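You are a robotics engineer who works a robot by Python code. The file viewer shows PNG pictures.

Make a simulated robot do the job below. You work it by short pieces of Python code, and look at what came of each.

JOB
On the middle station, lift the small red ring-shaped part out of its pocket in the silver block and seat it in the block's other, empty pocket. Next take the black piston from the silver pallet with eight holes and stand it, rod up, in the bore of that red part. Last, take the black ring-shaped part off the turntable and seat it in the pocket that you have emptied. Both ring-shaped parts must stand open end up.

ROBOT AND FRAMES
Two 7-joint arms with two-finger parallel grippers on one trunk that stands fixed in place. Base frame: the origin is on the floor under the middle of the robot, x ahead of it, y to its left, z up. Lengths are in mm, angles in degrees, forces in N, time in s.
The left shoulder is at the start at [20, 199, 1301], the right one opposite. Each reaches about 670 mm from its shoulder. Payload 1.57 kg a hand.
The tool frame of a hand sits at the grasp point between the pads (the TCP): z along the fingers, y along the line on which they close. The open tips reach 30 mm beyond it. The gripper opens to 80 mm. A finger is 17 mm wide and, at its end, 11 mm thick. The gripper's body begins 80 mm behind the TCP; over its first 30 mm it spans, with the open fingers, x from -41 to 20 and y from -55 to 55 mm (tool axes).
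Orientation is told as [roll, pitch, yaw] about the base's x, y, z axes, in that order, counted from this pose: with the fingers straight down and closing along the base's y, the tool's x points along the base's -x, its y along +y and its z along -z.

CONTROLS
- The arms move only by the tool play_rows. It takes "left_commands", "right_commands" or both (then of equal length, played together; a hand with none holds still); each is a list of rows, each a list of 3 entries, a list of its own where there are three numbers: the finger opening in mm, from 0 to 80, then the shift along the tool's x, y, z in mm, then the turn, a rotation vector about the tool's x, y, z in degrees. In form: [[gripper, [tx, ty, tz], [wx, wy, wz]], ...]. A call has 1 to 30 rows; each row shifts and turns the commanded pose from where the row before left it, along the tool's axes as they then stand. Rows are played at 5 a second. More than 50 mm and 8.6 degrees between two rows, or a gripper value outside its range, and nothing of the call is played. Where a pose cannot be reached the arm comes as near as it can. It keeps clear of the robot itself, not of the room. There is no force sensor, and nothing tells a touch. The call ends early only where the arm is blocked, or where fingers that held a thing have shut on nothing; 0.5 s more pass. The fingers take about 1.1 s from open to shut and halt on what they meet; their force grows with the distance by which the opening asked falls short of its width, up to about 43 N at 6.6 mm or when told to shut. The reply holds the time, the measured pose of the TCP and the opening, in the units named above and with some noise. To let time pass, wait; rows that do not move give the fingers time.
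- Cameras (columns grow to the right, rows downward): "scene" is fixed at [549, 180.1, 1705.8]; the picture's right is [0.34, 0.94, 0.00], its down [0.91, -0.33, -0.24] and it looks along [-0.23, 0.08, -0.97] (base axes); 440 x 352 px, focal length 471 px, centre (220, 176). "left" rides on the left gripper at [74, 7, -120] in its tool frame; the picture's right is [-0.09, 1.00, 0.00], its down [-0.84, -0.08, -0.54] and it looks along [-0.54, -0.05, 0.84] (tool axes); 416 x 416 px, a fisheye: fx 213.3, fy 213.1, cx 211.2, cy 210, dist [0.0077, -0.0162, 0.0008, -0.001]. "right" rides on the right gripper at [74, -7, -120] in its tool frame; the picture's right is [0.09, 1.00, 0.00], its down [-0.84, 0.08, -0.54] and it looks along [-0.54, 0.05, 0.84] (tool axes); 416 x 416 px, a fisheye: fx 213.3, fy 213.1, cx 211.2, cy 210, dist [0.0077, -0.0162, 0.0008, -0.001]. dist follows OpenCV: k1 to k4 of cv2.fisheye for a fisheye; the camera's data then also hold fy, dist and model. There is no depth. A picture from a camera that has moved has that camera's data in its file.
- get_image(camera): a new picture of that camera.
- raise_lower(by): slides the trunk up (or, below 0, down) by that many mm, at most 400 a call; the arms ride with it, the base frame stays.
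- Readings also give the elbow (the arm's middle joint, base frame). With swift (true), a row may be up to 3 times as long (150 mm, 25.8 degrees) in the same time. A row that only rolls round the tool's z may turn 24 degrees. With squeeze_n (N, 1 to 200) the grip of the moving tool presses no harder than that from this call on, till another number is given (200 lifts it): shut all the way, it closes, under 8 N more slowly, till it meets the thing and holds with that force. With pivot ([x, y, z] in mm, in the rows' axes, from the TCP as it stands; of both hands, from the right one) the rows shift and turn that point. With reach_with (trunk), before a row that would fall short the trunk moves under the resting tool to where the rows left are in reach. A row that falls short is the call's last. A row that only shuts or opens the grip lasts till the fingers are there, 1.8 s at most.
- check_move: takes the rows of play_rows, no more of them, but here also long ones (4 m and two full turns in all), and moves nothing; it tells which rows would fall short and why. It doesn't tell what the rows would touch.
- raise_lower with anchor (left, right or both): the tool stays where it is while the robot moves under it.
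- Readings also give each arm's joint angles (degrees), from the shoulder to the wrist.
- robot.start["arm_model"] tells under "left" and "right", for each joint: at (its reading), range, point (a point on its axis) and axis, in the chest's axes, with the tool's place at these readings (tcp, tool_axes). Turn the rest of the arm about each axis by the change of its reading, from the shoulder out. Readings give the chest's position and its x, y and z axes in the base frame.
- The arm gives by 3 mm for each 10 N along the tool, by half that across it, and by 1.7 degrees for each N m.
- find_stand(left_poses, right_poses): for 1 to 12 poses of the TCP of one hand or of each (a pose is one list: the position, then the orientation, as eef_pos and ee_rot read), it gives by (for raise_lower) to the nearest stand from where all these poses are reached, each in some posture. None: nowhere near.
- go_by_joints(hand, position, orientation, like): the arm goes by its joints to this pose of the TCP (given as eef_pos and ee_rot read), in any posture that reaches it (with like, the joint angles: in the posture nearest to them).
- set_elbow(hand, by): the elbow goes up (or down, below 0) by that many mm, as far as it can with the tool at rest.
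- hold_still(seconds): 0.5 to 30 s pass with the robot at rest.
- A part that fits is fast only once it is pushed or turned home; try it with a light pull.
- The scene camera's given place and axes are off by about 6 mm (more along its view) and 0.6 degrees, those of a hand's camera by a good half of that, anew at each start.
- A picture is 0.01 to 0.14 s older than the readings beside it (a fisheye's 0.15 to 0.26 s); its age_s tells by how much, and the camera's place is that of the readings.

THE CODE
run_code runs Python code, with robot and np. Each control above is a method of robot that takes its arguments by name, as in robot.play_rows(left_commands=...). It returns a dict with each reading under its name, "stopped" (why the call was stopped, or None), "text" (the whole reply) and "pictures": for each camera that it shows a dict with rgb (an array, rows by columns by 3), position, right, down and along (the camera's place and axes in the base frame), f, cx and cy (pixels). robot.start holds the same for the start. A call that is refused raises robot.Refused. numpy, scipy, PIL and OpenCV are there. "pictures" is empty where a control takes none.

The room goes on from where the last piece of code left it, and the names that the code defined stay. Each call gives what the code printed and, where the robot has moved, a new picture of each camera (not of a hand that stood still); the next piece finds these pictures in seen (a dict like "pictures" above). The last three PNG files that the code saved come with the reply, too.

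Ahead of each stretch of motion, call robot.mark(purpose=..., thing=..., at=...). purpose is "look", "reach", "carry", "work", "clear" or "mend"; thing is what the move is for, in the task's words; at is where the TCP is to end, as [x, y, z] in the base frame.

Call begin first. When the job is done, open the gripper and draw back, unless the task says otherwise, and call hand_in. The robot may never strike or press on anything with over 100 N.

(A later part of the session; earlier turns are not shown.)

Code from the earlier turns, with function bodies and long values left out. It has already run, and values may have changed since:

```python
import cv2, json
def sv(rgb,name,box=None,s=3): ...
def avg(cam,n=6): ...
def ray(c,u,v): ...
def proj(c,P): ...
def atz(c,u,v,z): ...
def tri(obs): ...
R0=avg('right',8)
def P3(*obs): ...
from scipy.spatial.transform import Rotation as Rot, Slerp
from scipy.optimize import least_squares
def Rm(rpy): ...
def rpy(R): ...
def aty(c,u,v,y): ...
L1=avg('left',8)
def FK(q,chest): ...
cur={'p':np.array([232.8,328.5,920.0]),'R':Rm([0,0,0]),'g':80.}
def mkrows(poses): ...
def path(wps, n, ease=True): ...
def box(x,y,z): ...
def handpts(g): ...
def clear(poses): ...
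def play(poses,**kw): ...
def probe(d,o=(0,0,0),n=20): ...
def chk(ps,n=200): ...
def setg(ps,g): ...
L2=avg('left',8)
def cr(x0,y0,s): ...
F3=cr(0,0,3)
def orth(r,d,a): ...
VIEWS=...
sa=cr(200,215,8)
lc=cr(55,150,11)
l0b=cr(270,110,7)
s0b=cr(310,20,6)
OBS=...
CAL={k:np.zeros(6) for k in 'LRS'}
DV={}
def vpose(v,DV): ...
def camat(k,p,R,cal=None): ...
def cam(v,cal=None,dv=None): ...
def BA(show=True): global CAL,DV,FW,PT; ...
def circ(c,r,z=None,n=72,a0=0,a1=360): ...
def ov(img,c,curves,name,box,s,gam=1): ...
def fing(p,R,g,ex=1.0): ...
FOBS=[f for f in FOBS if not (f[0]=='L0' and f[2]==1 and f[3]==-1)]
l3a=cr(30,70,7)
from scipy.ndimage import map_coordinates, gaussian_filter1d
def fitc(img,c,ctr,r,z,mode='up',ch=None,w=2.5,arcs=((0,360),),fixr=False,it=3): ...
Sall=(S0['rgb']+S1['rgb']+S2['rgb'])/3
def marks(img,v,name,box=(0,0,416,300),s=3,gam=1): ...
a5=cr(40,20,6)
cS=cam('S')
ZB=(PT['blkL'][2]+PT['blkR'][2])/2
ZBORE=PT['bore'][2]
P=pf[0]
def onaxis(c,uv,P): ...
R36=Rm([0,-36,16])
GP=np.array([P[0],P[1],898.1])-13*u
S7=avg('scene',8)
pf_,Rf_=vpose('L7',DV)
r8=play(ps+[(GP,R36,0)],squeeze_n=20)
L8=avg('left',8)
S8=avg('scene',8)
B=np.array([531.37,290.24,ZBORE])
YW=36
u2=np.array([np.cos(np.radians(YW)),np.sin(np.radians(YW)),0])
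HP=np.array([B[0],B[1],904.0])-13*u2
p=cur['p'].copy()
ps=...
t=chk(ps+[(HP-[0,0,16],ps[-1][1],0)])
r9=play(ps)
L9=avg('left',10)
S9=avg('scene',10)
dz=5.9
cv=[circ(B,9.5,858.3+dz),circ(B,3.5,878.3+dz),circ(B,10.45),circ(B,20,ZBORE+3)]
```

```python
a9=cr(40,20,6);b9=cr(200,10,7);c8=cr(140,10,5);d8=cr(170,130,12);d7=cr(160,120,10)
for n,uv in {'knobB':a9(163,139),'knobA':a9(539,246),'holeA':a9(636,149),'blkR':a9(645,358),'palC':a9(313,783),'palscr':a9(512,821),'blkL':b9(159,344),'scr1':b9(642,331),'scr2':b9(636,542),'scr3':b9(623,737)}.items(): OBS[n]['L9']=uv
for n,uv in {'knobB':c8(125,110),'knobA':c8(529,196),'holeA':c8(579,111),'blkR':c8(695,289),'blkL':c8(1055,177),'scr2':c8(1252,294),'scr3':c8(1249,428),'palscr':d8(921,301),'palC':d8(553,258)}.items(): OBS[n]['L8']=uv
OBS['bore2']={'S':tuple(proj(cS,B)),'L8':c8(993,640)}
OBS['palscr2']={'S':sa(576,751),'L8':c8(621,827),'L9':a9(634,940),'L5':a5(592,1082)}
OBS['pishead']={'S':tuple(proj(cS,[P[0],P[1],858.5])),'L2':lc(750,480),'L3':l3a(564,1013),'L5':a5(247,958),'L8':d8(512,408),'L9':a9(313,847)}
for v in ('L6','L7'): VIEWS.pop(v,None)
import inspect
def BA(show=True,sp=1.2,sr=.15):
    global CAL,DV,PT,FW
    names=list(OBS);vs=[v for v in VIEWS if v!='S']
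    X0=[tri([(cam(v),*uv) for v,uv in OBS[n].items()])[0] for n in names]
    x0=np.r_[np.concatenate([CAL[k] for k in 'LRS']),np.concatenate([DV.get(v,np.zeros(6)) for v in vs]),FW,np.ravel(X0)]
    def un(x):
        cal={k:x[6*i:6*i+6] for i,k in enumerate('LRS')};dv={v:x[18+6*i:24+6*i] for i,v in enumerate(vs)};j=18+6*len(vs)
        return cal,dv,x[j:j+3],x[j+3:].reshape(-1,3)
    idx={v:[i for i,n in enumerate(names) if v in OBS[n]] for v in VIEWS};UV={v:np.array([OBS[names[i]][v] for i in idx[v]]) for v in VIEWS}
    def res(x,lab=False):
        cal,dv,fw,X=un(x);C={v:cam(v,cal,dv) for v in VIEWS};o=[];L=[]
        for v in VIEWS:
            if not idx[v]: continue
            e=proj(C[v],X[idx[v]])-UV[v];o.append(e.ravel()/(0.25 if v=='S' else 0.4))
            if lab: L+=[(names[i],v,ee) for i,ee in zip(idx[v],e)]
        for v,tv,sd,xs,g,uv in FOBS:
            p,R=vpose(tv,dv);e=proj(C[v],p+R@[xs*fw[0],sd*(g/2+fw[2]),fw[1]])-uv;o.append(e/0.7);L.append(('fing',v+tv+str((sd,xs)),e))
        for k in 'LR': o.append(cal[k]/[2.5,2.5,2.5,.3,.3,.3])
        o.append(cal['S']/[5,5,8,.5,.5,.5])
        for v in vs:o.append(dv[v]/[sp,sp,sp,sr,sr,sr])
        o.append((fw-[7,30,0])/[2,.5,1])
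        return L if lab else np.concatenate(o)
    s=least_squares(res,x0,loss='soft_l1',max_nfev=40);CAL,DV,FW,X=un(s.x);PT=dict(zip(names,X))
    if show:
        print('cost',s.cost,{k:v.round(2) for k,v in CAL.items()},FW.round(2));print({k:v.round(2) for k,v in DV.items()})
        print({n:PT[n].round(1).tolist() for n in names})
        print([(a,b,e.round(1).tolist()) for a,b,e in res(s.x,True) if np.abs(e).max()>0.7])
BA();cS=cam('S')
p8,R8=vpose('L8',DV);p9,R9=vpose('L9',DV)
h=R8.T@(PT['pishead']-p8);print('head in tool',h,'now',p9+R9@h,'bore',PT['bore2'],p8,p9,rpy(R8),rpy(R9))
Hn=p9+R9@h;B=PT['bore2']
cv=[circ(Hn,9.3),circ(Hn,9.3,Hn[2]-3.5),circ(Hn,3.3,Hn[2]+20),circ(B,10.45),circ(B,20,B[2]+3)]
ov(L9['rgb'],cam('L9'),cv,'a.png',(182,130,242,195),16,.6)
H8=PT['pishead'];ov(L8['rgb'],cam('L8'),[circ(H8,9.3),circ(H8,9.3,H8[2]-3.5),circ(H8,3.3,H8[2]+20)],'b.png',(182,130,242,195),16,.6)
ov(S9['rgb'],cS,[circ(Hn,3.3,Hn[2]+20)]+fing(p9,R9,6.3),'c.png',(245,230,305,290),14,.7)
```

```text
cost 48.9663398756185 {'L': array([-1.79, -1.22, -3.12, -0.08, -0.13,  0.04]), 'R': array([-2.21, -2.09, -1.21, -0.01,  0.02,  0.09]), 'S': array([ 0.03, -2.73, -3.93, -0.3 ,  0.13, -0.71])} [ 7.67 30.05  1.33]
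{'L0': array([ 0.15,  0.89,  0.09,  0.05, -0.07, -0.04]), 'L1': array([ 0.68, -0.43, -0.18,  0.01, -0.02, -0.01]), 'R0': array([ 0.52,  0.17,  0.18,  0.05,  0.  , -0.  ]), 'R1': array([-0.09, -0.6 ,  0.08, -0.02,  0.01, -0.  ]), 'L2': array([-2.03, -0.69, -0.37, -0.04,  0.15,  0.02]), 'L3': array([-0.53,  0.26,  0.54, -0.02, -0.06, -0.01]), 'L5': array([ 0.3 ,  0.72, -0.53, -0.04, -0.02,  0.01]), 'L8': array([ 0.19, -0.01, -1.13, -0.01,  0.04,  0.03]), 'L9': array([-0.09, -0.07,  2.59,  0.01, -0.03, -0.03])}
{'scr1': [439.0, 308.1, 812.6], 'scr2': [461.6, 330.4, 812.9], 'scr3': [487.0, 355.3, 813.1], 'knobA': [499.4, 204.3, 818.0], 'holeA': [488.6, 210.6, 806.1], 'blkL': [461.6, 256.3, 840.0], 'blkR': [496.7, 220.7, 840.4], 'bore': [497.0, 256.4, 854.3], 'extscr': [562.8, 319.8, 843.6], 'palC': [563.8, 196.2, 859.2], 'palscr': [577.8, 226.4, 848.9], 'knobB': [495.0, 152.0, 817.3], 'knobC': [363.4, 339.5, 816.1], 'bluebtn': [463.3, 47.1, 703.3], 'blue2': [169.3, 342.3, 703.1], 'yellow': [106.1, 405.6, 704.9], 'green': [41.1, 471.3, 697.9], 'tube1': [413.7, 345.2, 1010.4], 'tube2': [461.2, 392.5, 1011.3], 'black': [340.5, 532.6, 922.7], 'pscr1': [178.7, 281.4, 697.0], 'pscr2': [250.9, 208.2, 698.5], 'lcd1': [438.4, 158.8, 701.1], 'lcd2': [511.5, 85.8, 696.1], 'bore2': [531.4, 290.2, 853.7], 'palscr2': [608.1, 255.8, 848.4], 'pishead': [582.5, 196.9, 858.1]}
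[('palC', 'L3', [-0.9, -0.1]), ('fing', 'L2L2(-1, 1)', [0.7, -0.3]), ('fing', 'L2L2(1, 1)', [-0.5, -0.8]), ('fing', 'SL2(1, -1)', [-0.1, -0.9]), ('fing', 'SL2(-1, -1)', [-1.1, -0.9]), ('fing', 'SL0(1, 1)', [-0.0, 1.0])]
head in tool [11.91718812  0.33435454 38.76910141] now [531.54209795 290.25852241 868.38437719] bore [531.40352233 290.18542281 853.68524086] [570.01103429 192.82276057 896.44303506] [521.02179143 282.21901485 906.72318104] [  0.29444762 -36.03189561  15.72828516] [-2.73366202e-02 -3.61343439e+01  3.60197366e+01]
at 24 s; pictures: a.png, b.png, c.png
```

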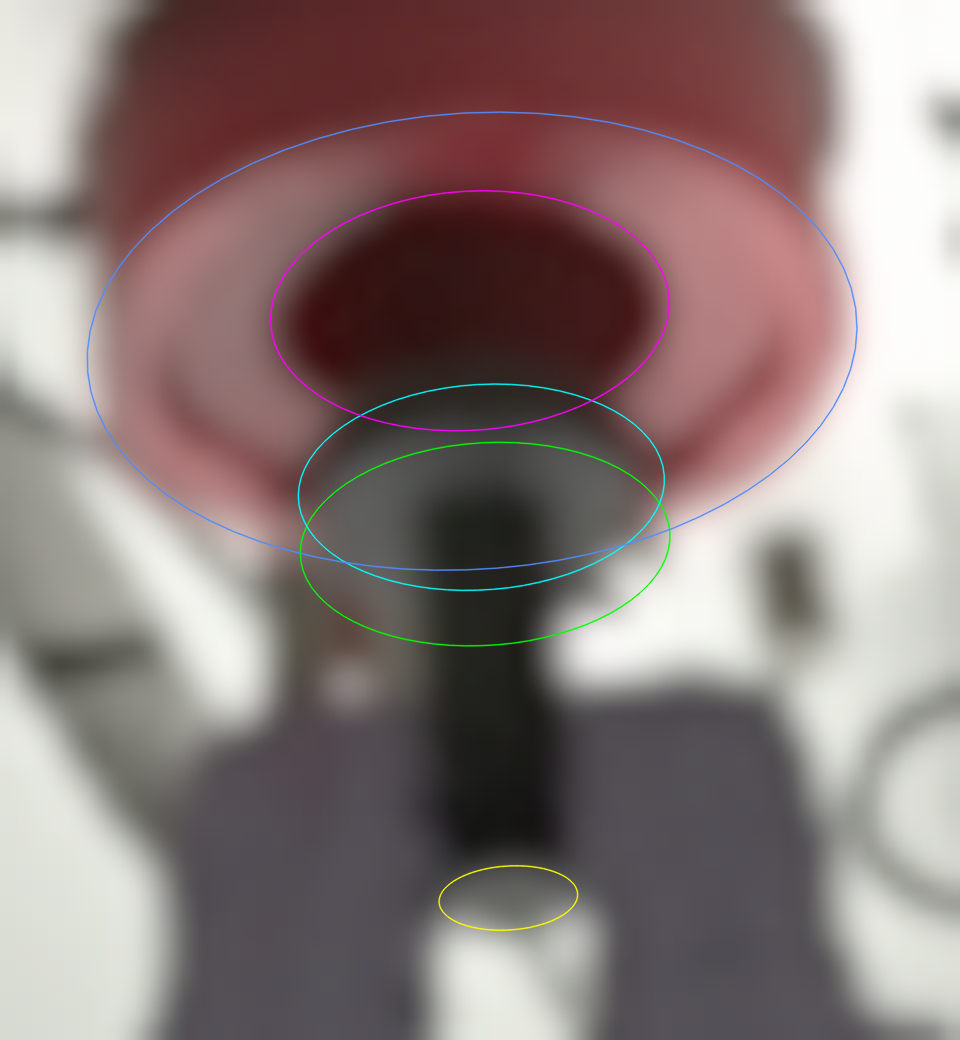

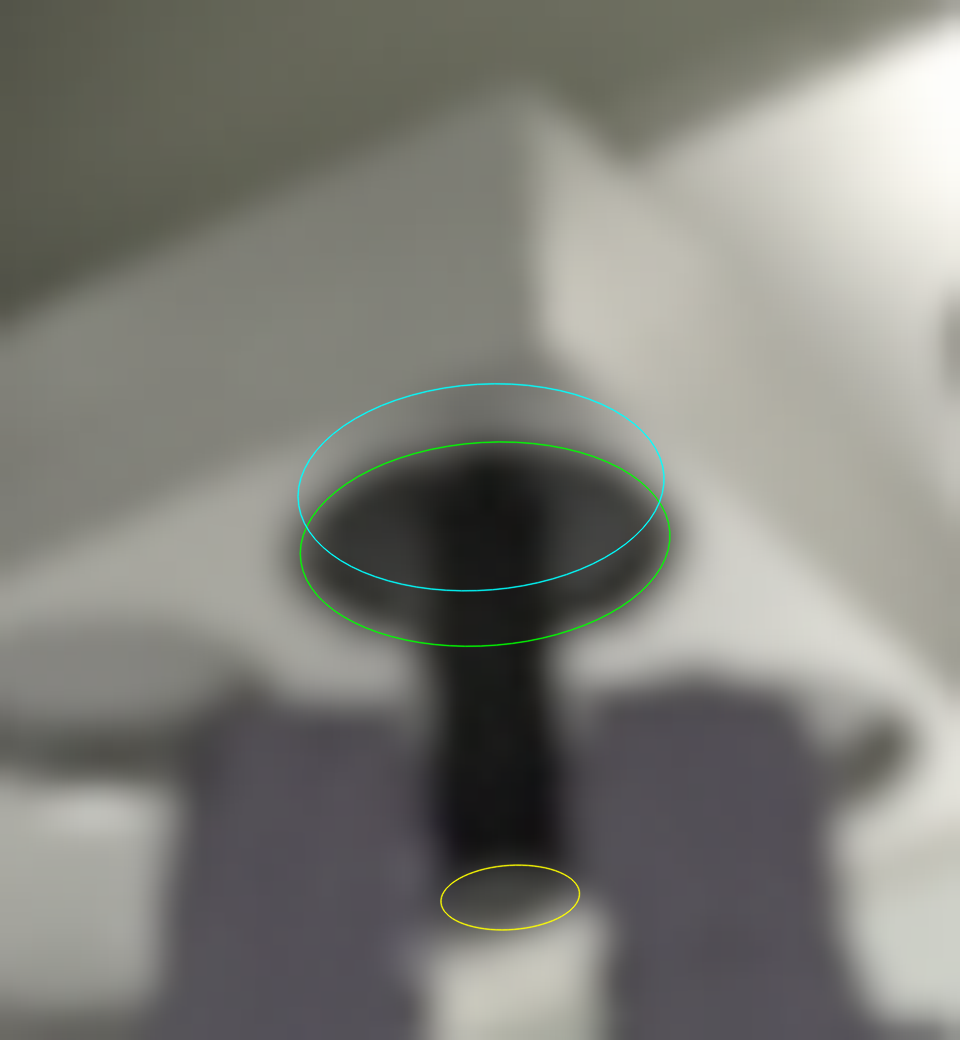

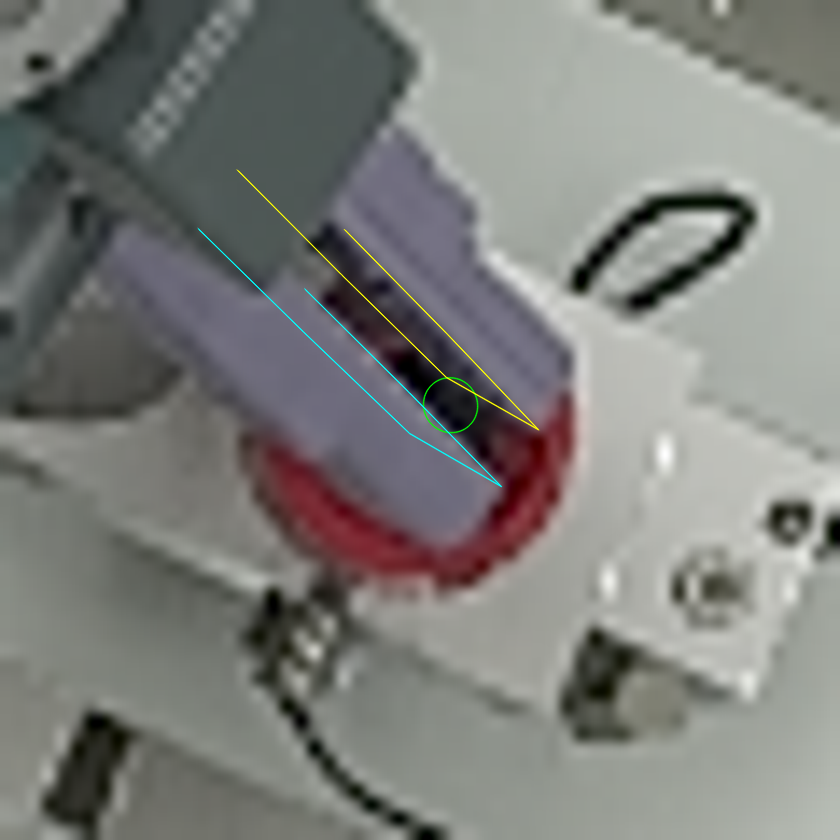

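```python
T=cur['p']+[-0.1,-0.05,-18.3]
robot.mark(purpose='carry',thing='black piston',at=T.tolist())
r10=play(path([(T,None,None)],7))
L10=avg('left',10);S10=avg('scene',10)
def locate(img,p,R,refimg,refv,names=None,hw=7):
    # hand pose from landmarks, by matching patches warped from a known view
    cr_=cam(refv);g=np.asarray(img,float).mean(2);gr=np.asarray(refimg,float).mean(2);x=np.zeros(6)
    names=names or [n for n in PT if refv in OBS[n]]
    pose=lambda x:(p+x[:3],Rot.from_rotvec(np.radians(x[3:])).as_matrix()@R)
    for it in range(2):
        c=camat('L',*pose(x));ob={}
        for n in names:
            uv=proj(c,PT[n])
            if not(15<uv[0]<400 and 15<uv[1]<275): continue
            U,V=np.meshgrid(np.arange(-hw,hw+1),np.arange(-hw,hw+1))
            J=np.array([proj(cr_,atz(c,*(uv+d),PT[n][2]))-proj(cr_,PT[n]) for d in ([1,0],[0,1])]);u0=proj(cr_,PT[n])
            t=map_coordinates(gr,[u0[1]+U*J[0,1]+V*J[1,1],u0[0]+U*J[0,0]+V*J[1,0]],order=1)
            U,V=np.meshgrid(np.arange(-hw-7,hw+8),np.arange(-hw-7,hw+8));s=map_coordinates(g,[uv[1]+V,uv[0]+U],order=1)
            m=cv2.matchTemplate(s.astype(np.float32),t.astype(np.float32),cv2.TM_CCOEFF_NORMED);i,j=np.unravel_index(m.argmax(),m.shape)
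            if m.max()<.75 or not(0<i<14 and 0<j<14): continue
            q=lambda a,b,c:.5*(a-c)/(a-2*b+c)
            ob[n]=uv+[j-7+q(*m[i,j-1:j+2]),i-7+q(*m[i-1:i+2,j])]
        f=lambda x:np.r_[np.concatenate([(proj(camat('L',*pose(x)),PT[n])-ob[n])/.4 for n in ob]),x/[2,2,2,.12,.12,.12]]
        x=least_squares(f,x,loss='soft_l1').x
    print('locate',x.round(2),len(ob),'rms px',round(float(np.std(f(x)[:-6])*.4),2));return pose(x)
p10,R10=locate(L10['rgb'],*FK(r10['left_joint angles'],[0,0,1101]),L9['rgb'],'L9')
Hn=p10+R10@h;print('tcp',p10,'head',Hn,'corner',p10+R10@[7.67,0,30])
cv=[circ(Hn,3.3,Hn[2]+20),circ(B,10.45),circ(B,20,B[2]+3)]
ov(L10['rgb'],camat('L',p10,R10),cv,'a.png',(175,135,250,205),15,.6)
ov(S10['rgb'],cS,[circ(Hn,3.3,Hn[2]+20)]+fing(p10,R10,6.3),'c.png',(245,230,305,290),14,.7)
```

```text
stopped None | cmd [520.8 282.5 885.7] [  0. -36.  36.] | read [519.1, 282.5, 886.3] [0.0, -36.1, 35.9] gap 6.3 | FK [520.2 281.9 886.1] [-1.000e-02 -3.607e+01  3.588e+01] chest [-0.2, 0.0, 1100.8] [-476.0, 764.0]
  q [73.3, 34.7, -71.7, 72.2, 40.2, -81.9, 72.0] elbow [222.6, 313.7, 1048.9]
locate [ 0.22  0.39 -0.06  0.07  0.    0.05] 12 rms px 0.46
tcp [520.40721946 282.25687518 886.06853039] head [530.89233653 290.31245934 847.72346165] corner [529.68821766 289.01573616 857.31075261]
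at 26 s; pictures: scene, left, a.png, c.png
```

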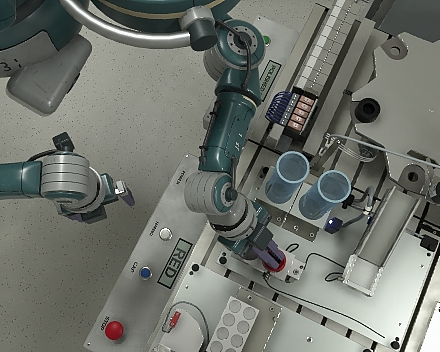

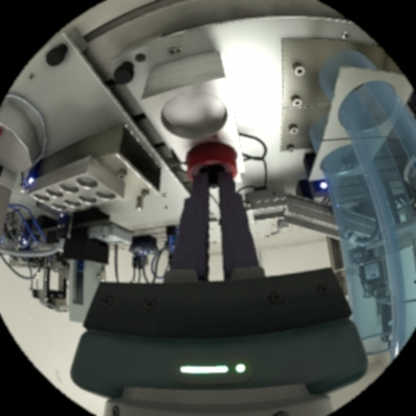

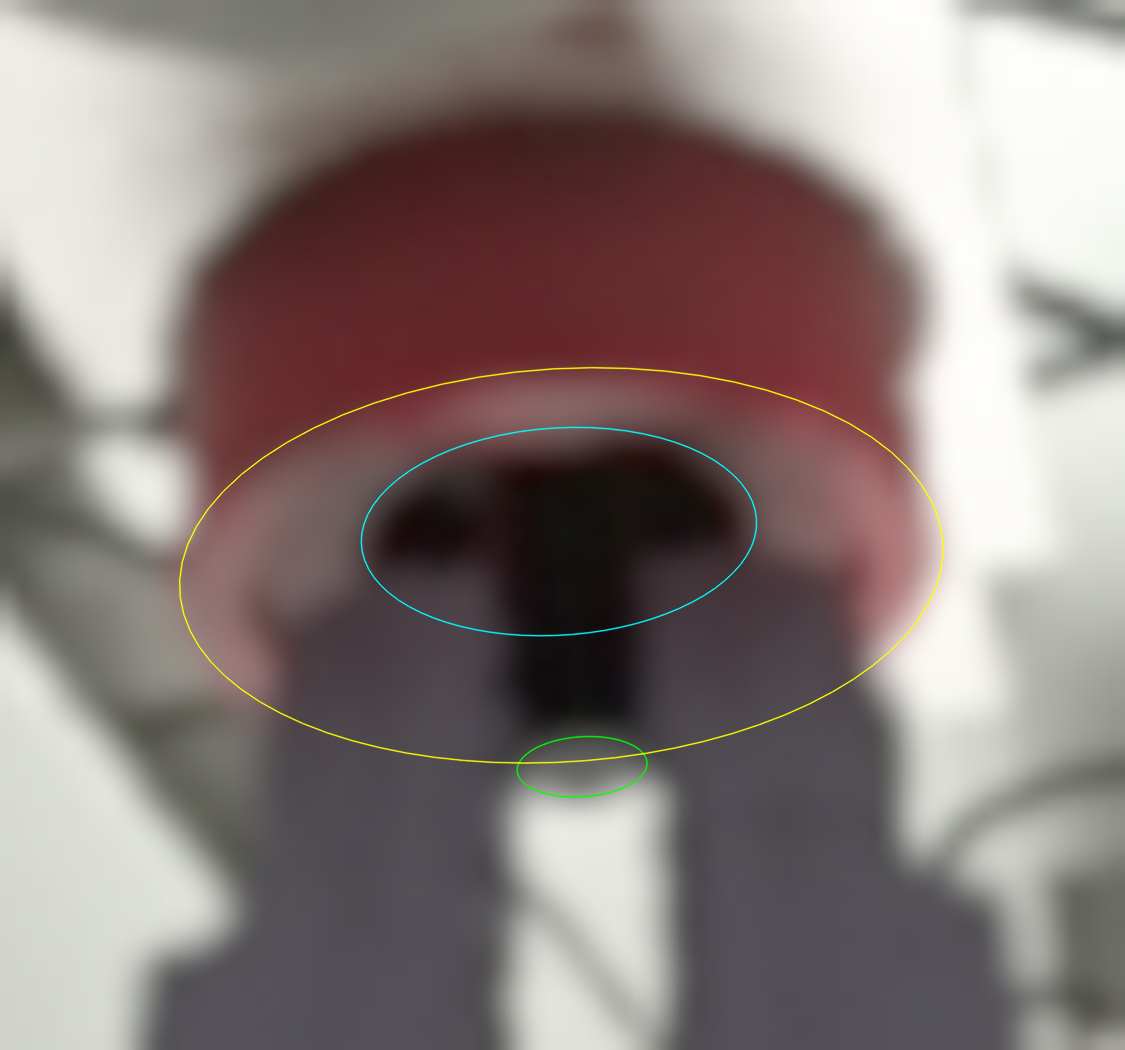

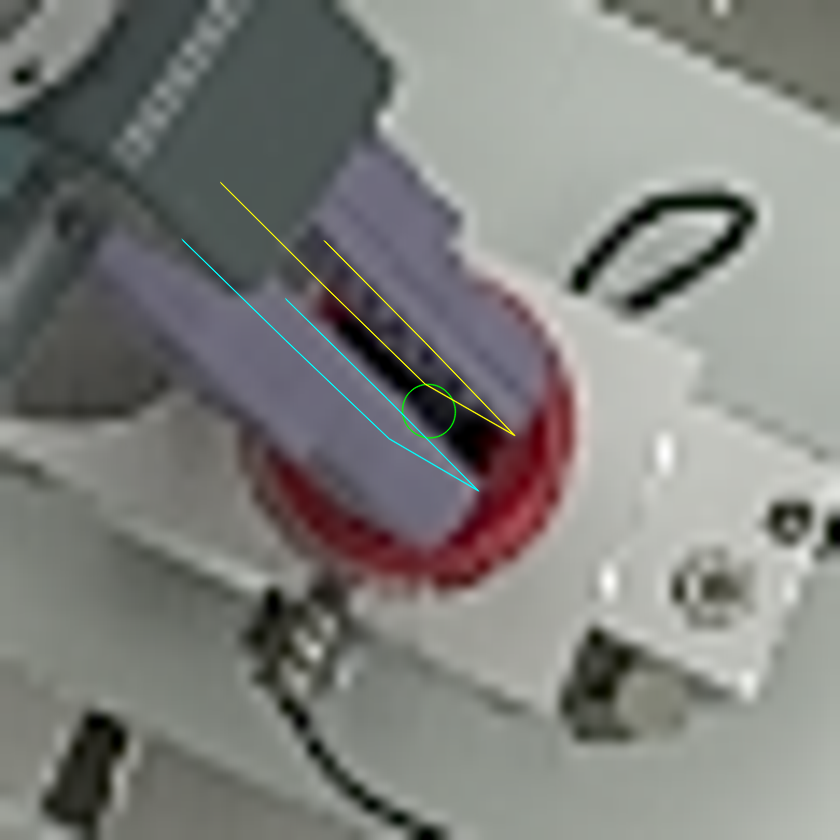

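```python
T=cur['p']+[0,0,1.2]
robot.mark(purpose='clear',thing='black piston',at=T.tolist())
r11=play([(T,cur['R'],0),(T,cur['R'],16)])
L11=avg('left',10);S11=avg('scene',10)
p11,R11=locate(L11['rgb'],*FK(r11['left_joint angles'],[0,0,1101]),L9['rgb'],'L9')
cv=[circ(B,3.3,z) for z in (860,863,866)]+[circ(B,10.45),circ(B,20,B[2]+3)]
ov(L11['rgb'],camat('L',p11,R11),cv,'a.png',(175,135,250,205),15,.5)
print('hose start',tri([(cS,*F3(985,408)),(cam('L2'),*F3(1192,672))]))
print('nest hole',tri([(cS,*s0b(511,186)),(cam('L0'),*l0b(705,208))]))
print('table corner',tri([(cS,*s0b(398,345)),(cam('L0'),*l0b(537,343))]),tri([(cS,*s0b(257,443)),(cam('L0'),*l0b(358,398))]),tri([(cS,*s0b(737,136)),(cam('L0'),*l0b(867,260))]))
BK=PT['black'].copy()
print(fitc(Sall,cS,BK,10.4,BK[2],'up'))
sv(255*(Sall/255)**.45,'b.png',(335,80,405,150),14)
sv(255*(L1['rgb']/255)**.5,'c.png',(330,200,416,340),9)
```

```text
stopped None | cmd [520.8 282.5 886.9] [  0. -36.  36.] | read [520.5, 283.0, 886.7] [-0.1, -36.1, 35.9] gap 16.5 | FK [520.3 281.7 887.1] [ -0.07 -36.02  35.91] chest [-0.1, 0.0, 1100.9] [-476.0, 764.0]
  q [73.4, 34.7, -71.6, 72.2, 40.3, -82.0, 71.9] elbow [222.1, 319.8, 1047.9]
locate [ 0.05  0.45 -1.44  0.1  -0.01  0.06] 12 rms px 0.46
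hose start (array([372.4, 442.2, 926.8]), [7.1, 7.1])
nest hole (array([246. , 633.3, 905.1]), [0.9, 0.9])
table corner (array([285.6, 575.5, 909.7]), [0.3, 0.3]) (array([301.2, 521.6, 908.9]), [0.6, 0.6]) (array([255.4, 703.5, 910.4]), [0.7, 0.7])
(array([340.86, 531.7 , 922.71]), np.float64(10.5), 0.24, 72)
at 26 s; pictures: scene, left, a.png, b.png, c.png
```

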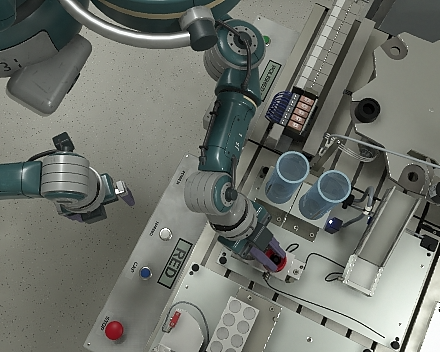

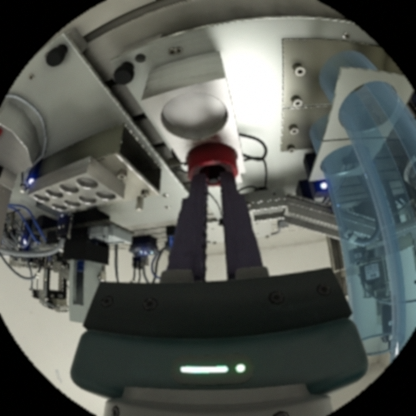

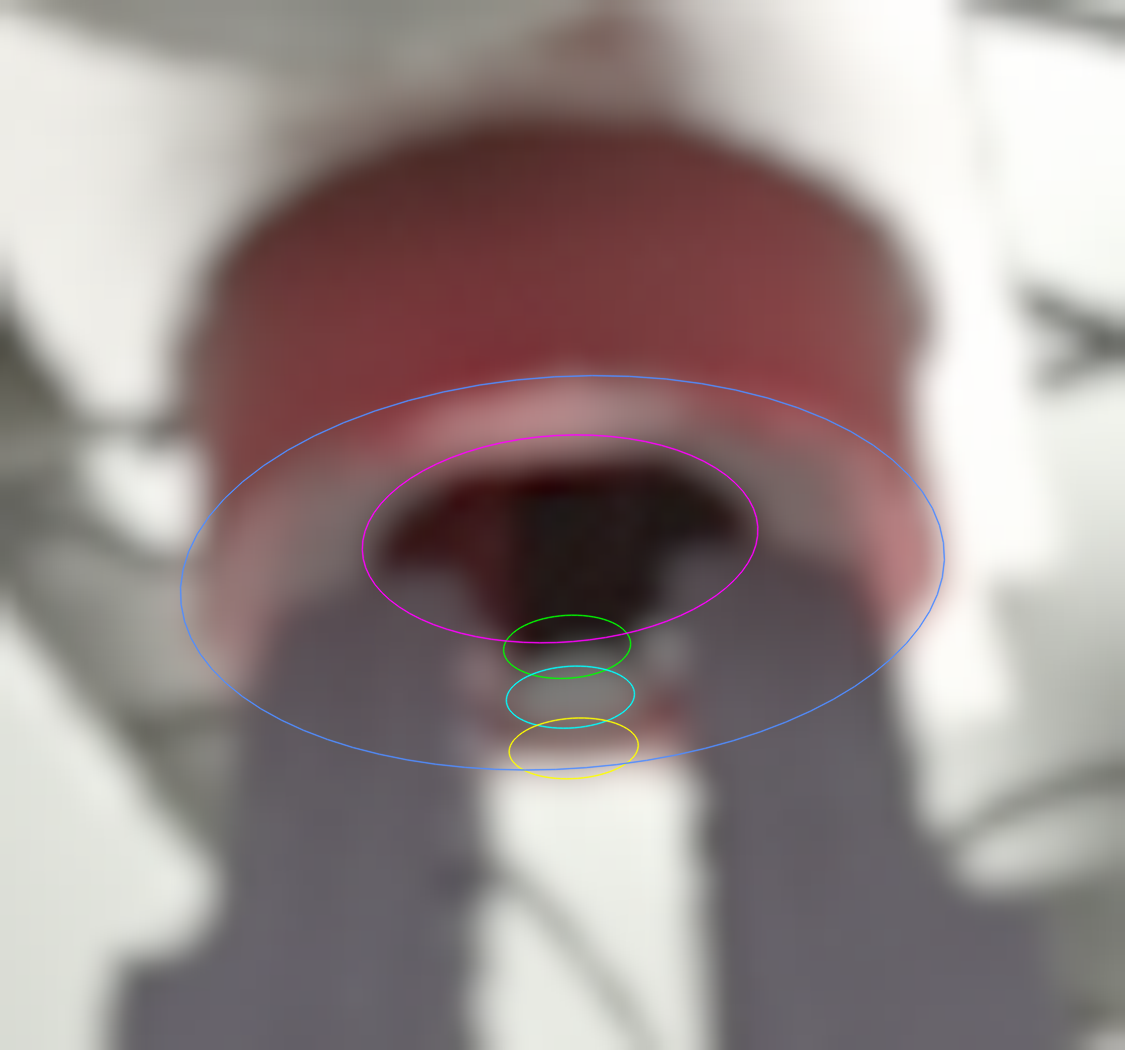

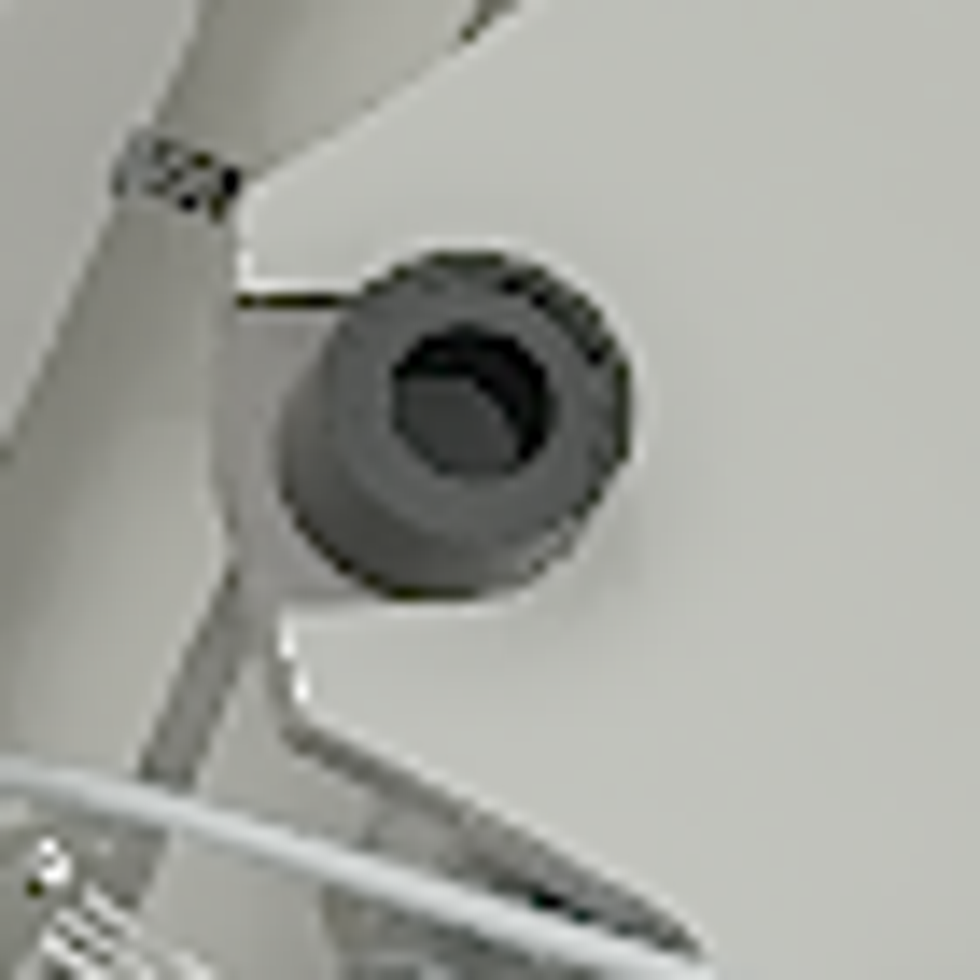

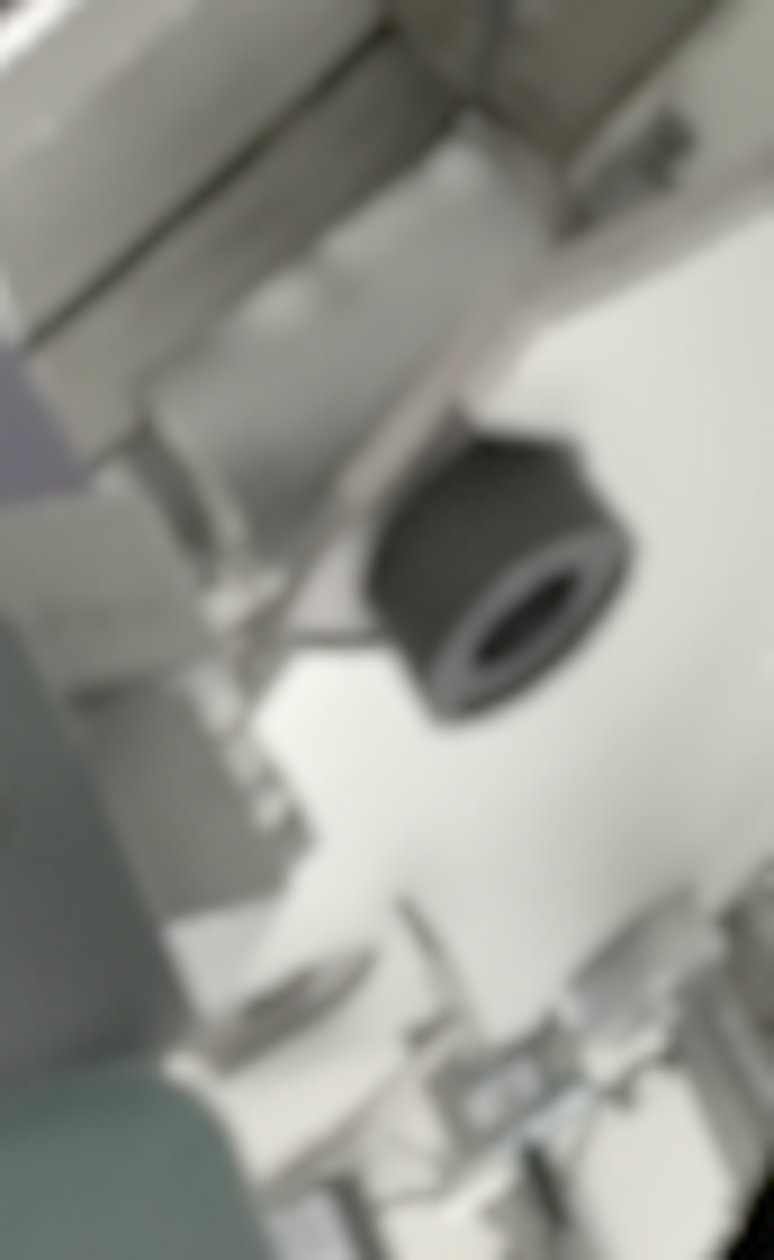

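```python
rr=robot.hold_still(seconds=0.5);print(rr['left_finger_gap'],rr['clock'])
L11=avg('left',10);S11=avg('scene',10)
p11,R11=locate(L11['rgb'],*FK(rr['left_joint angles'],[0,0,1101]),L9['rgb'],'L9')
ov(L11['rgb'],camat('L',p11,R11),cv+fing(p11,R11,16),'a.png',(175,135,250,205),15,.5)
sv(255*(S11['rgb']/255)**.7,'b.png',(245,230,305,290),14)
sv(255*(L2['rgb']/255)**.7,'c.png',(320,110,416,320),6)
```

```text
16.5 26.7
locate [ 0.14 -0.32 -1.35  0.11 -0.   -0.  ] 12 rms px 0.44
at 27 s; pictures: scene, a.png, b.png, c.png
```

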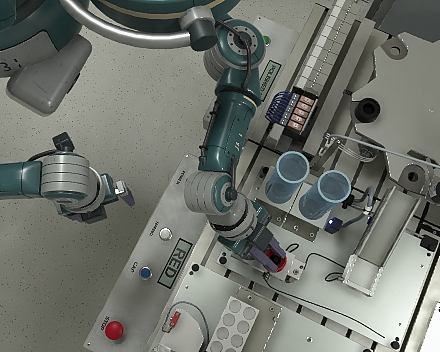

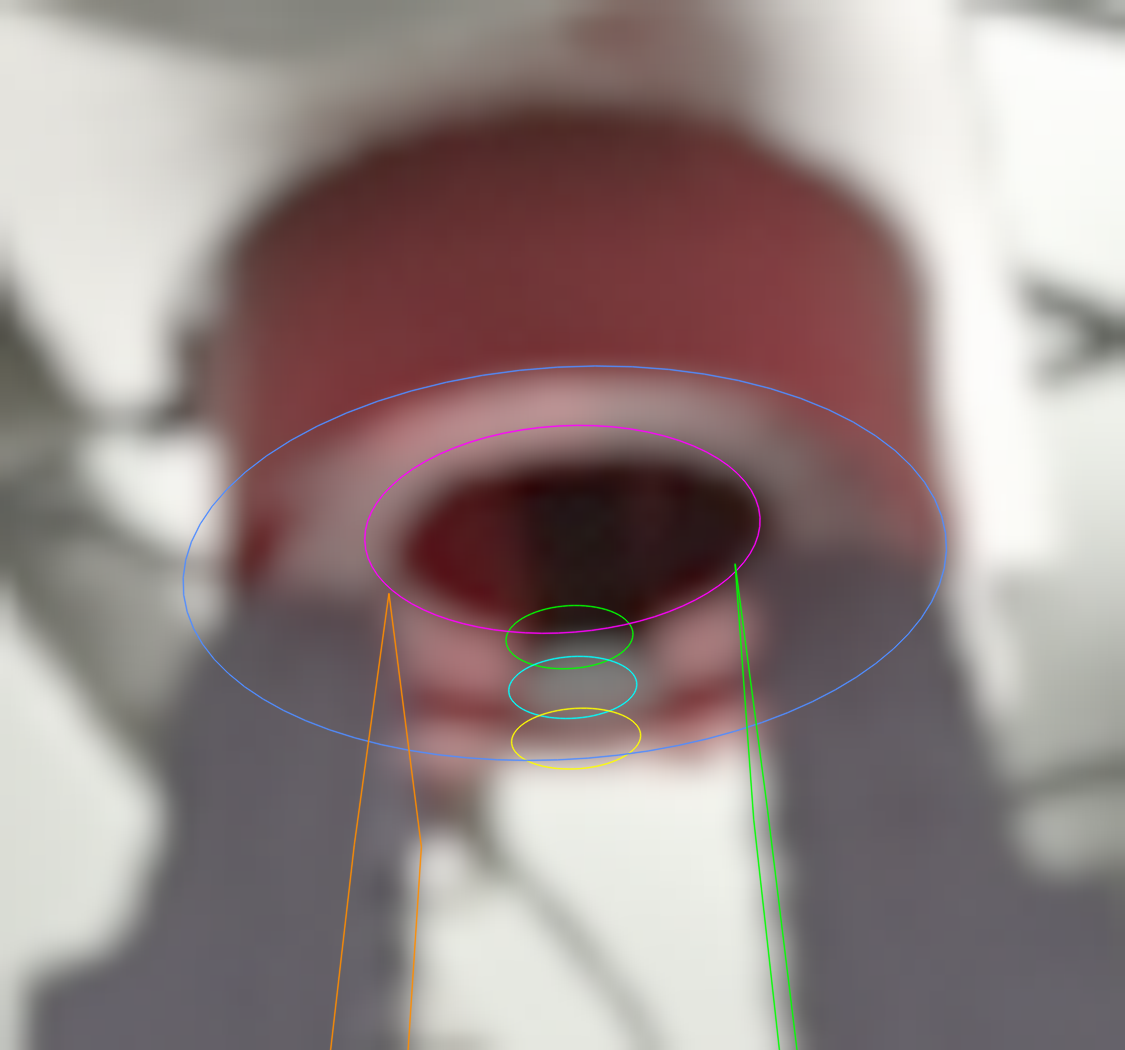

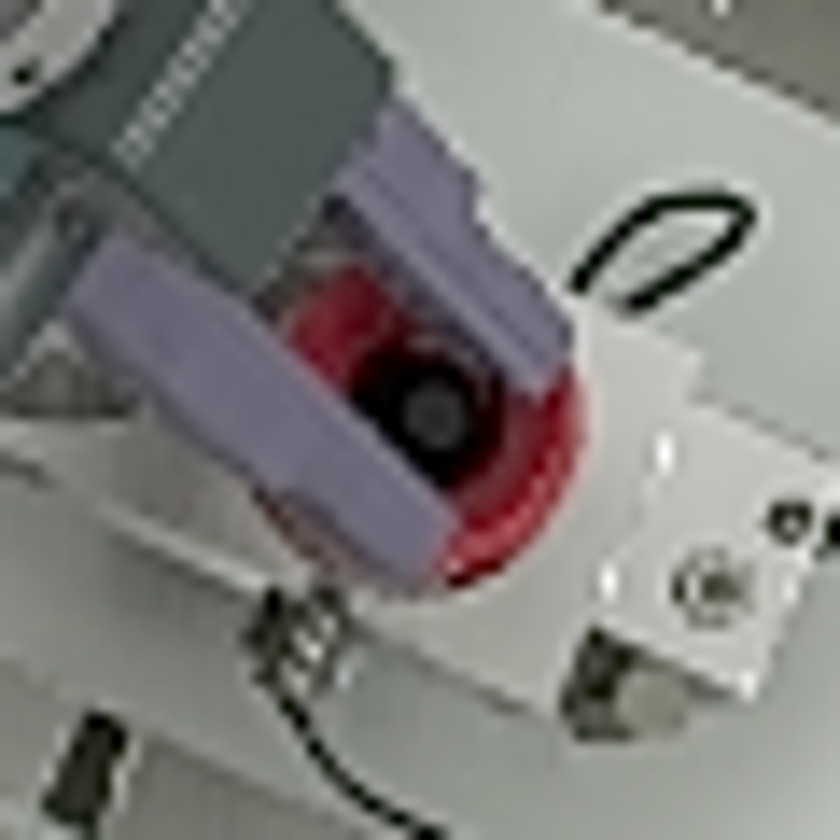

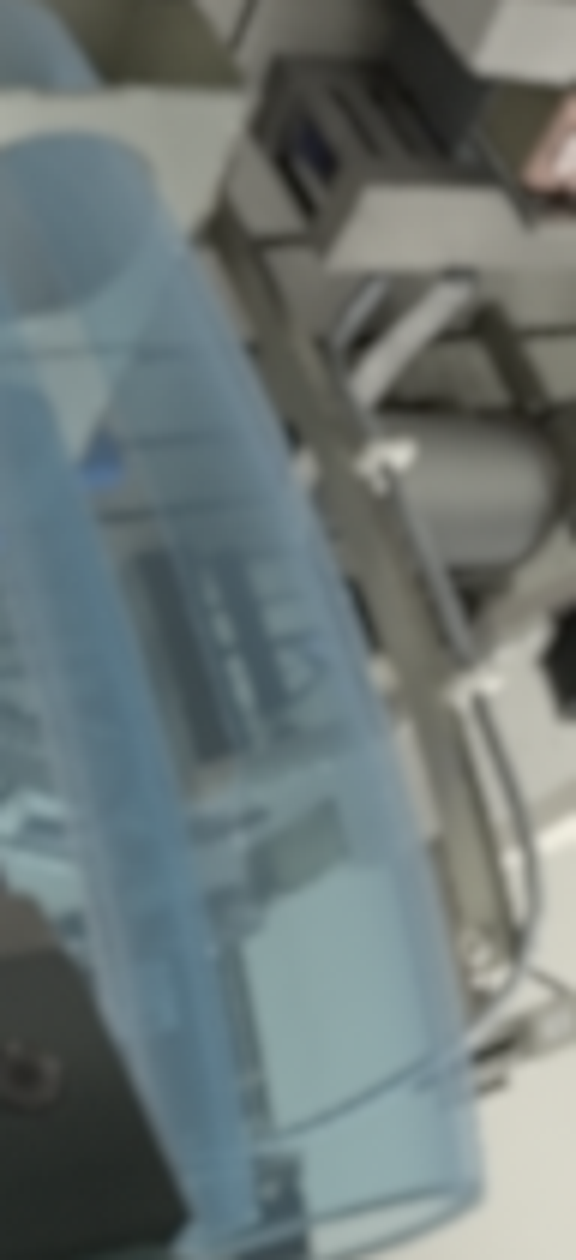

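```python
c2c=cr(320,110,6);c2=cam('L2')
print('post top',tri([(cS,*s0b(172,730)),(c2,*c2c(485,955))]))
print('clamp',tri([(cS,*s0b(105,692)),(c2,*c2c(478,685))]),tri([(cS,*s0b(105,745)),(c2,*c2c(478,685))]),tri([(cS,*s0b(65,795)),(c2,*c2c(388,460))]))
hs=np.array([s0b(*x) for x in [(105,745),(125,700),(165,693),(300,730),(450,778),(600,828),(780,880)]])
hs=np.vstack([np.linspace(hs[i],hs[i+1],20) for i in range(len(hs)-1)])
for q in [(505,770),(535,880),(520,975),(470,1045),(400,1088),(330,1118),(270,1135)]:
    rs=[tri([(cS,*uv),(c2,*c2c(*q))]) for uv in hs];b=min(rs,key=lambda x:x[1][0]);print(q,b)
sv(255*(Sall/255)**.7,'a.png',(290,90,440,220),8)
sv(255*(R0['rgb']/255)**.7,'b.png',(350,130,416,290),8)
```

```text
post top (array([390.7, 438.4, 977.3]), [0.7, 0.7])
clamp (array([370.3, 441.1, 928.2]), [6.2, 6.2]) (array([377.3, 436.6, 927.2]), [1.1, 1.1]) (array([377.4, 436. , 876. ]), [0.6, 0.6])
(505, 770) (array([376.6, 458.3, 942.1]), [0.0, 0.0])
(535, 880) (array([376.5, 433. , 967.8]), [0.7, 0.7])
(520, 975) (array([382.7, 425.7, 984. ]), [0.1, 0.1])
(470, 1045) (array([398.3, 453.3, 993.8]), [0.1, 0.1])
(400, 1088) (array([419.1, 477.2, 998.6]), [0.2, 0.2])
(330, 1118) (array([ 444.2,  507.3, 1001.8]), [0.2, 0.2])
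(270, 1135) (array([ 469.5,  538.9, 1003.4]), [0.0, 0.0])
at 27 s; pictures: a.png, b.png
```

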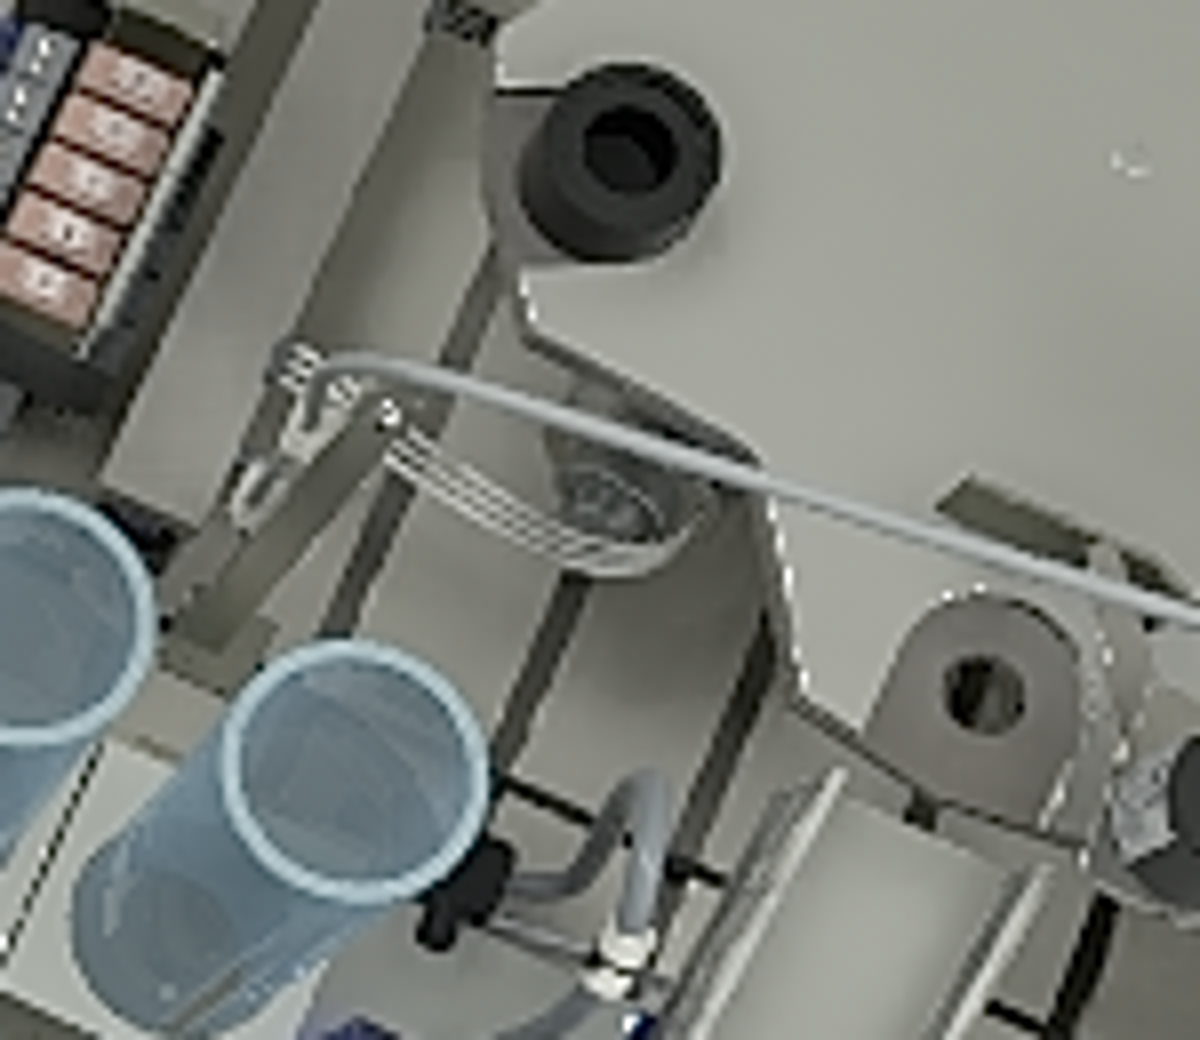

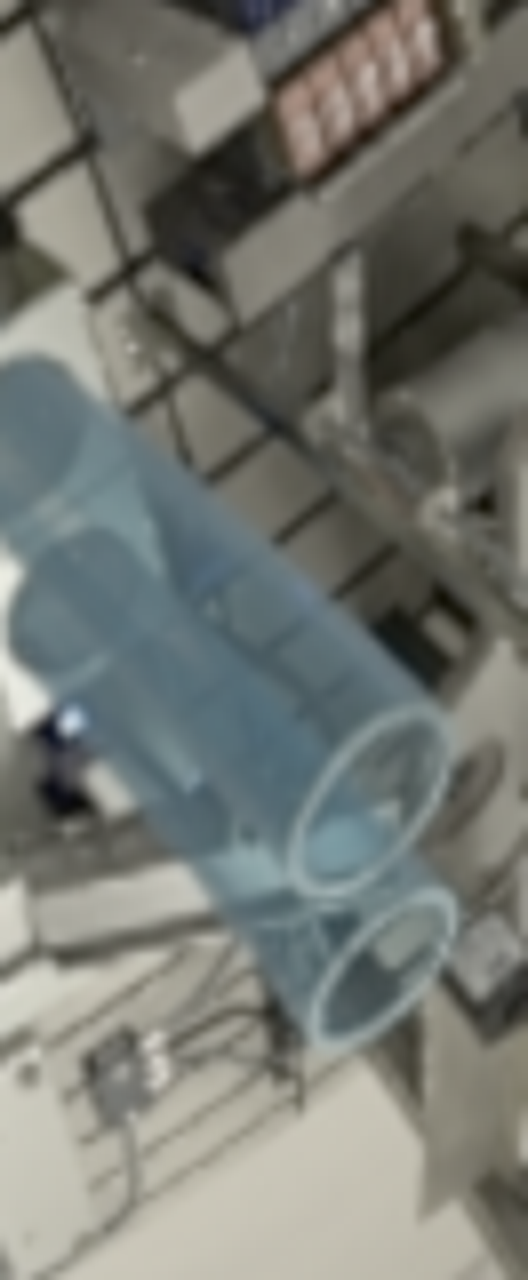

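```python
T=cur['p']+[-4,-3,22]
robot.mark(purpose='clear',thing='black piston',at=T.tolist())
r12=play(path([(cur['p']+[0,0,9],None,None),(T,None,None)],4))
L12=avg('left',10);S12=avg('scene',10)
p12,R12=locate(L12['rgb'],*FK(r12['left_joint angles'],[0,0,1099]),L9['rgb'],'L9')
cv=[circ(B,3.3,862.3),circ(B,10.45),circ(B,20,B[2]+3),circ(B,21.2,840.2)]
ov(L12['rgb'],camat('L',p12,R12),cv,'a.png',(170,110,255,195),12,.6)
OBST=np.vstack([np.linspace([385,436,800],[388,436,985],25),np.linspace([376,430,900],[380,425,990],12),np.linspace([383,428,988],[470,539,1004],25)])
def clear2(poses,ring=False):
    m=1e9
    for p,R,g in poses:
        X=handpts(max(g,40) if ring else g)@R.T+p
        if ring: X=np.vstack([X,circ(p+R@[5,0,27],20,n=12)])
        m=min(m,np.linalg.norm(X[:,None]-OBST[None],axis=2).min()-6)
    return round(m,1)
R38=Rm([0,-36,38]);u3=np.array([np.cos(np.radians(38)),np.sin(np.radians(38)),0])
GB=np.array([340.7,532,941.8])-13.5*u3
ps=setg(path([((468,240,925),None,None),((392,232,935),None,None),((308,305,948),None,None),((272,395,960),None,None),((283,470,968),None,None),(GB-20*u3+[0,0,24],[0,-36,38],None)],22),60)
print(GB,clear(ps),clear2(ps+[(GB,R38,60)]),max(np.linalg.norm(x[1]) for x in mkrows(ps)),chk(ps+[(GB,R38,60)]))
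```

```text
stopped None | cmd [516.8 279.5 908.9] [ -0. -36.  36.] | read [517.3, 281.0, 908.0] [0.0, -36.1, 35.9] gap 16.5 | FK [516.9 280.4 909.3] [ -0.08 -36.1   36.01] chest [-0.2, 0.0, 1100.8] [-476.0, 764.0]
  q [75.5, 35.5, -70.4, 74.8, 41.4, -85.7, 71.4] elbow [226.9, 317.6, 1054.5]
locate [-0.07 -0.6  -0.35  0.05 -0.01 -0.05] 12 rms px 0.12
[330.06185483 523.68857008 941.8       ] 35.1 44.1 30.530511851457003 (row 12: joint 4 at its end (1 is at the shoulder); short by 10.0 mm and 0.0 degrees; another posture of the arm reaches the last pose; with reach_with the robot looks for a place from which the rows
at 28 s; pictures: scene, left, a.png
```

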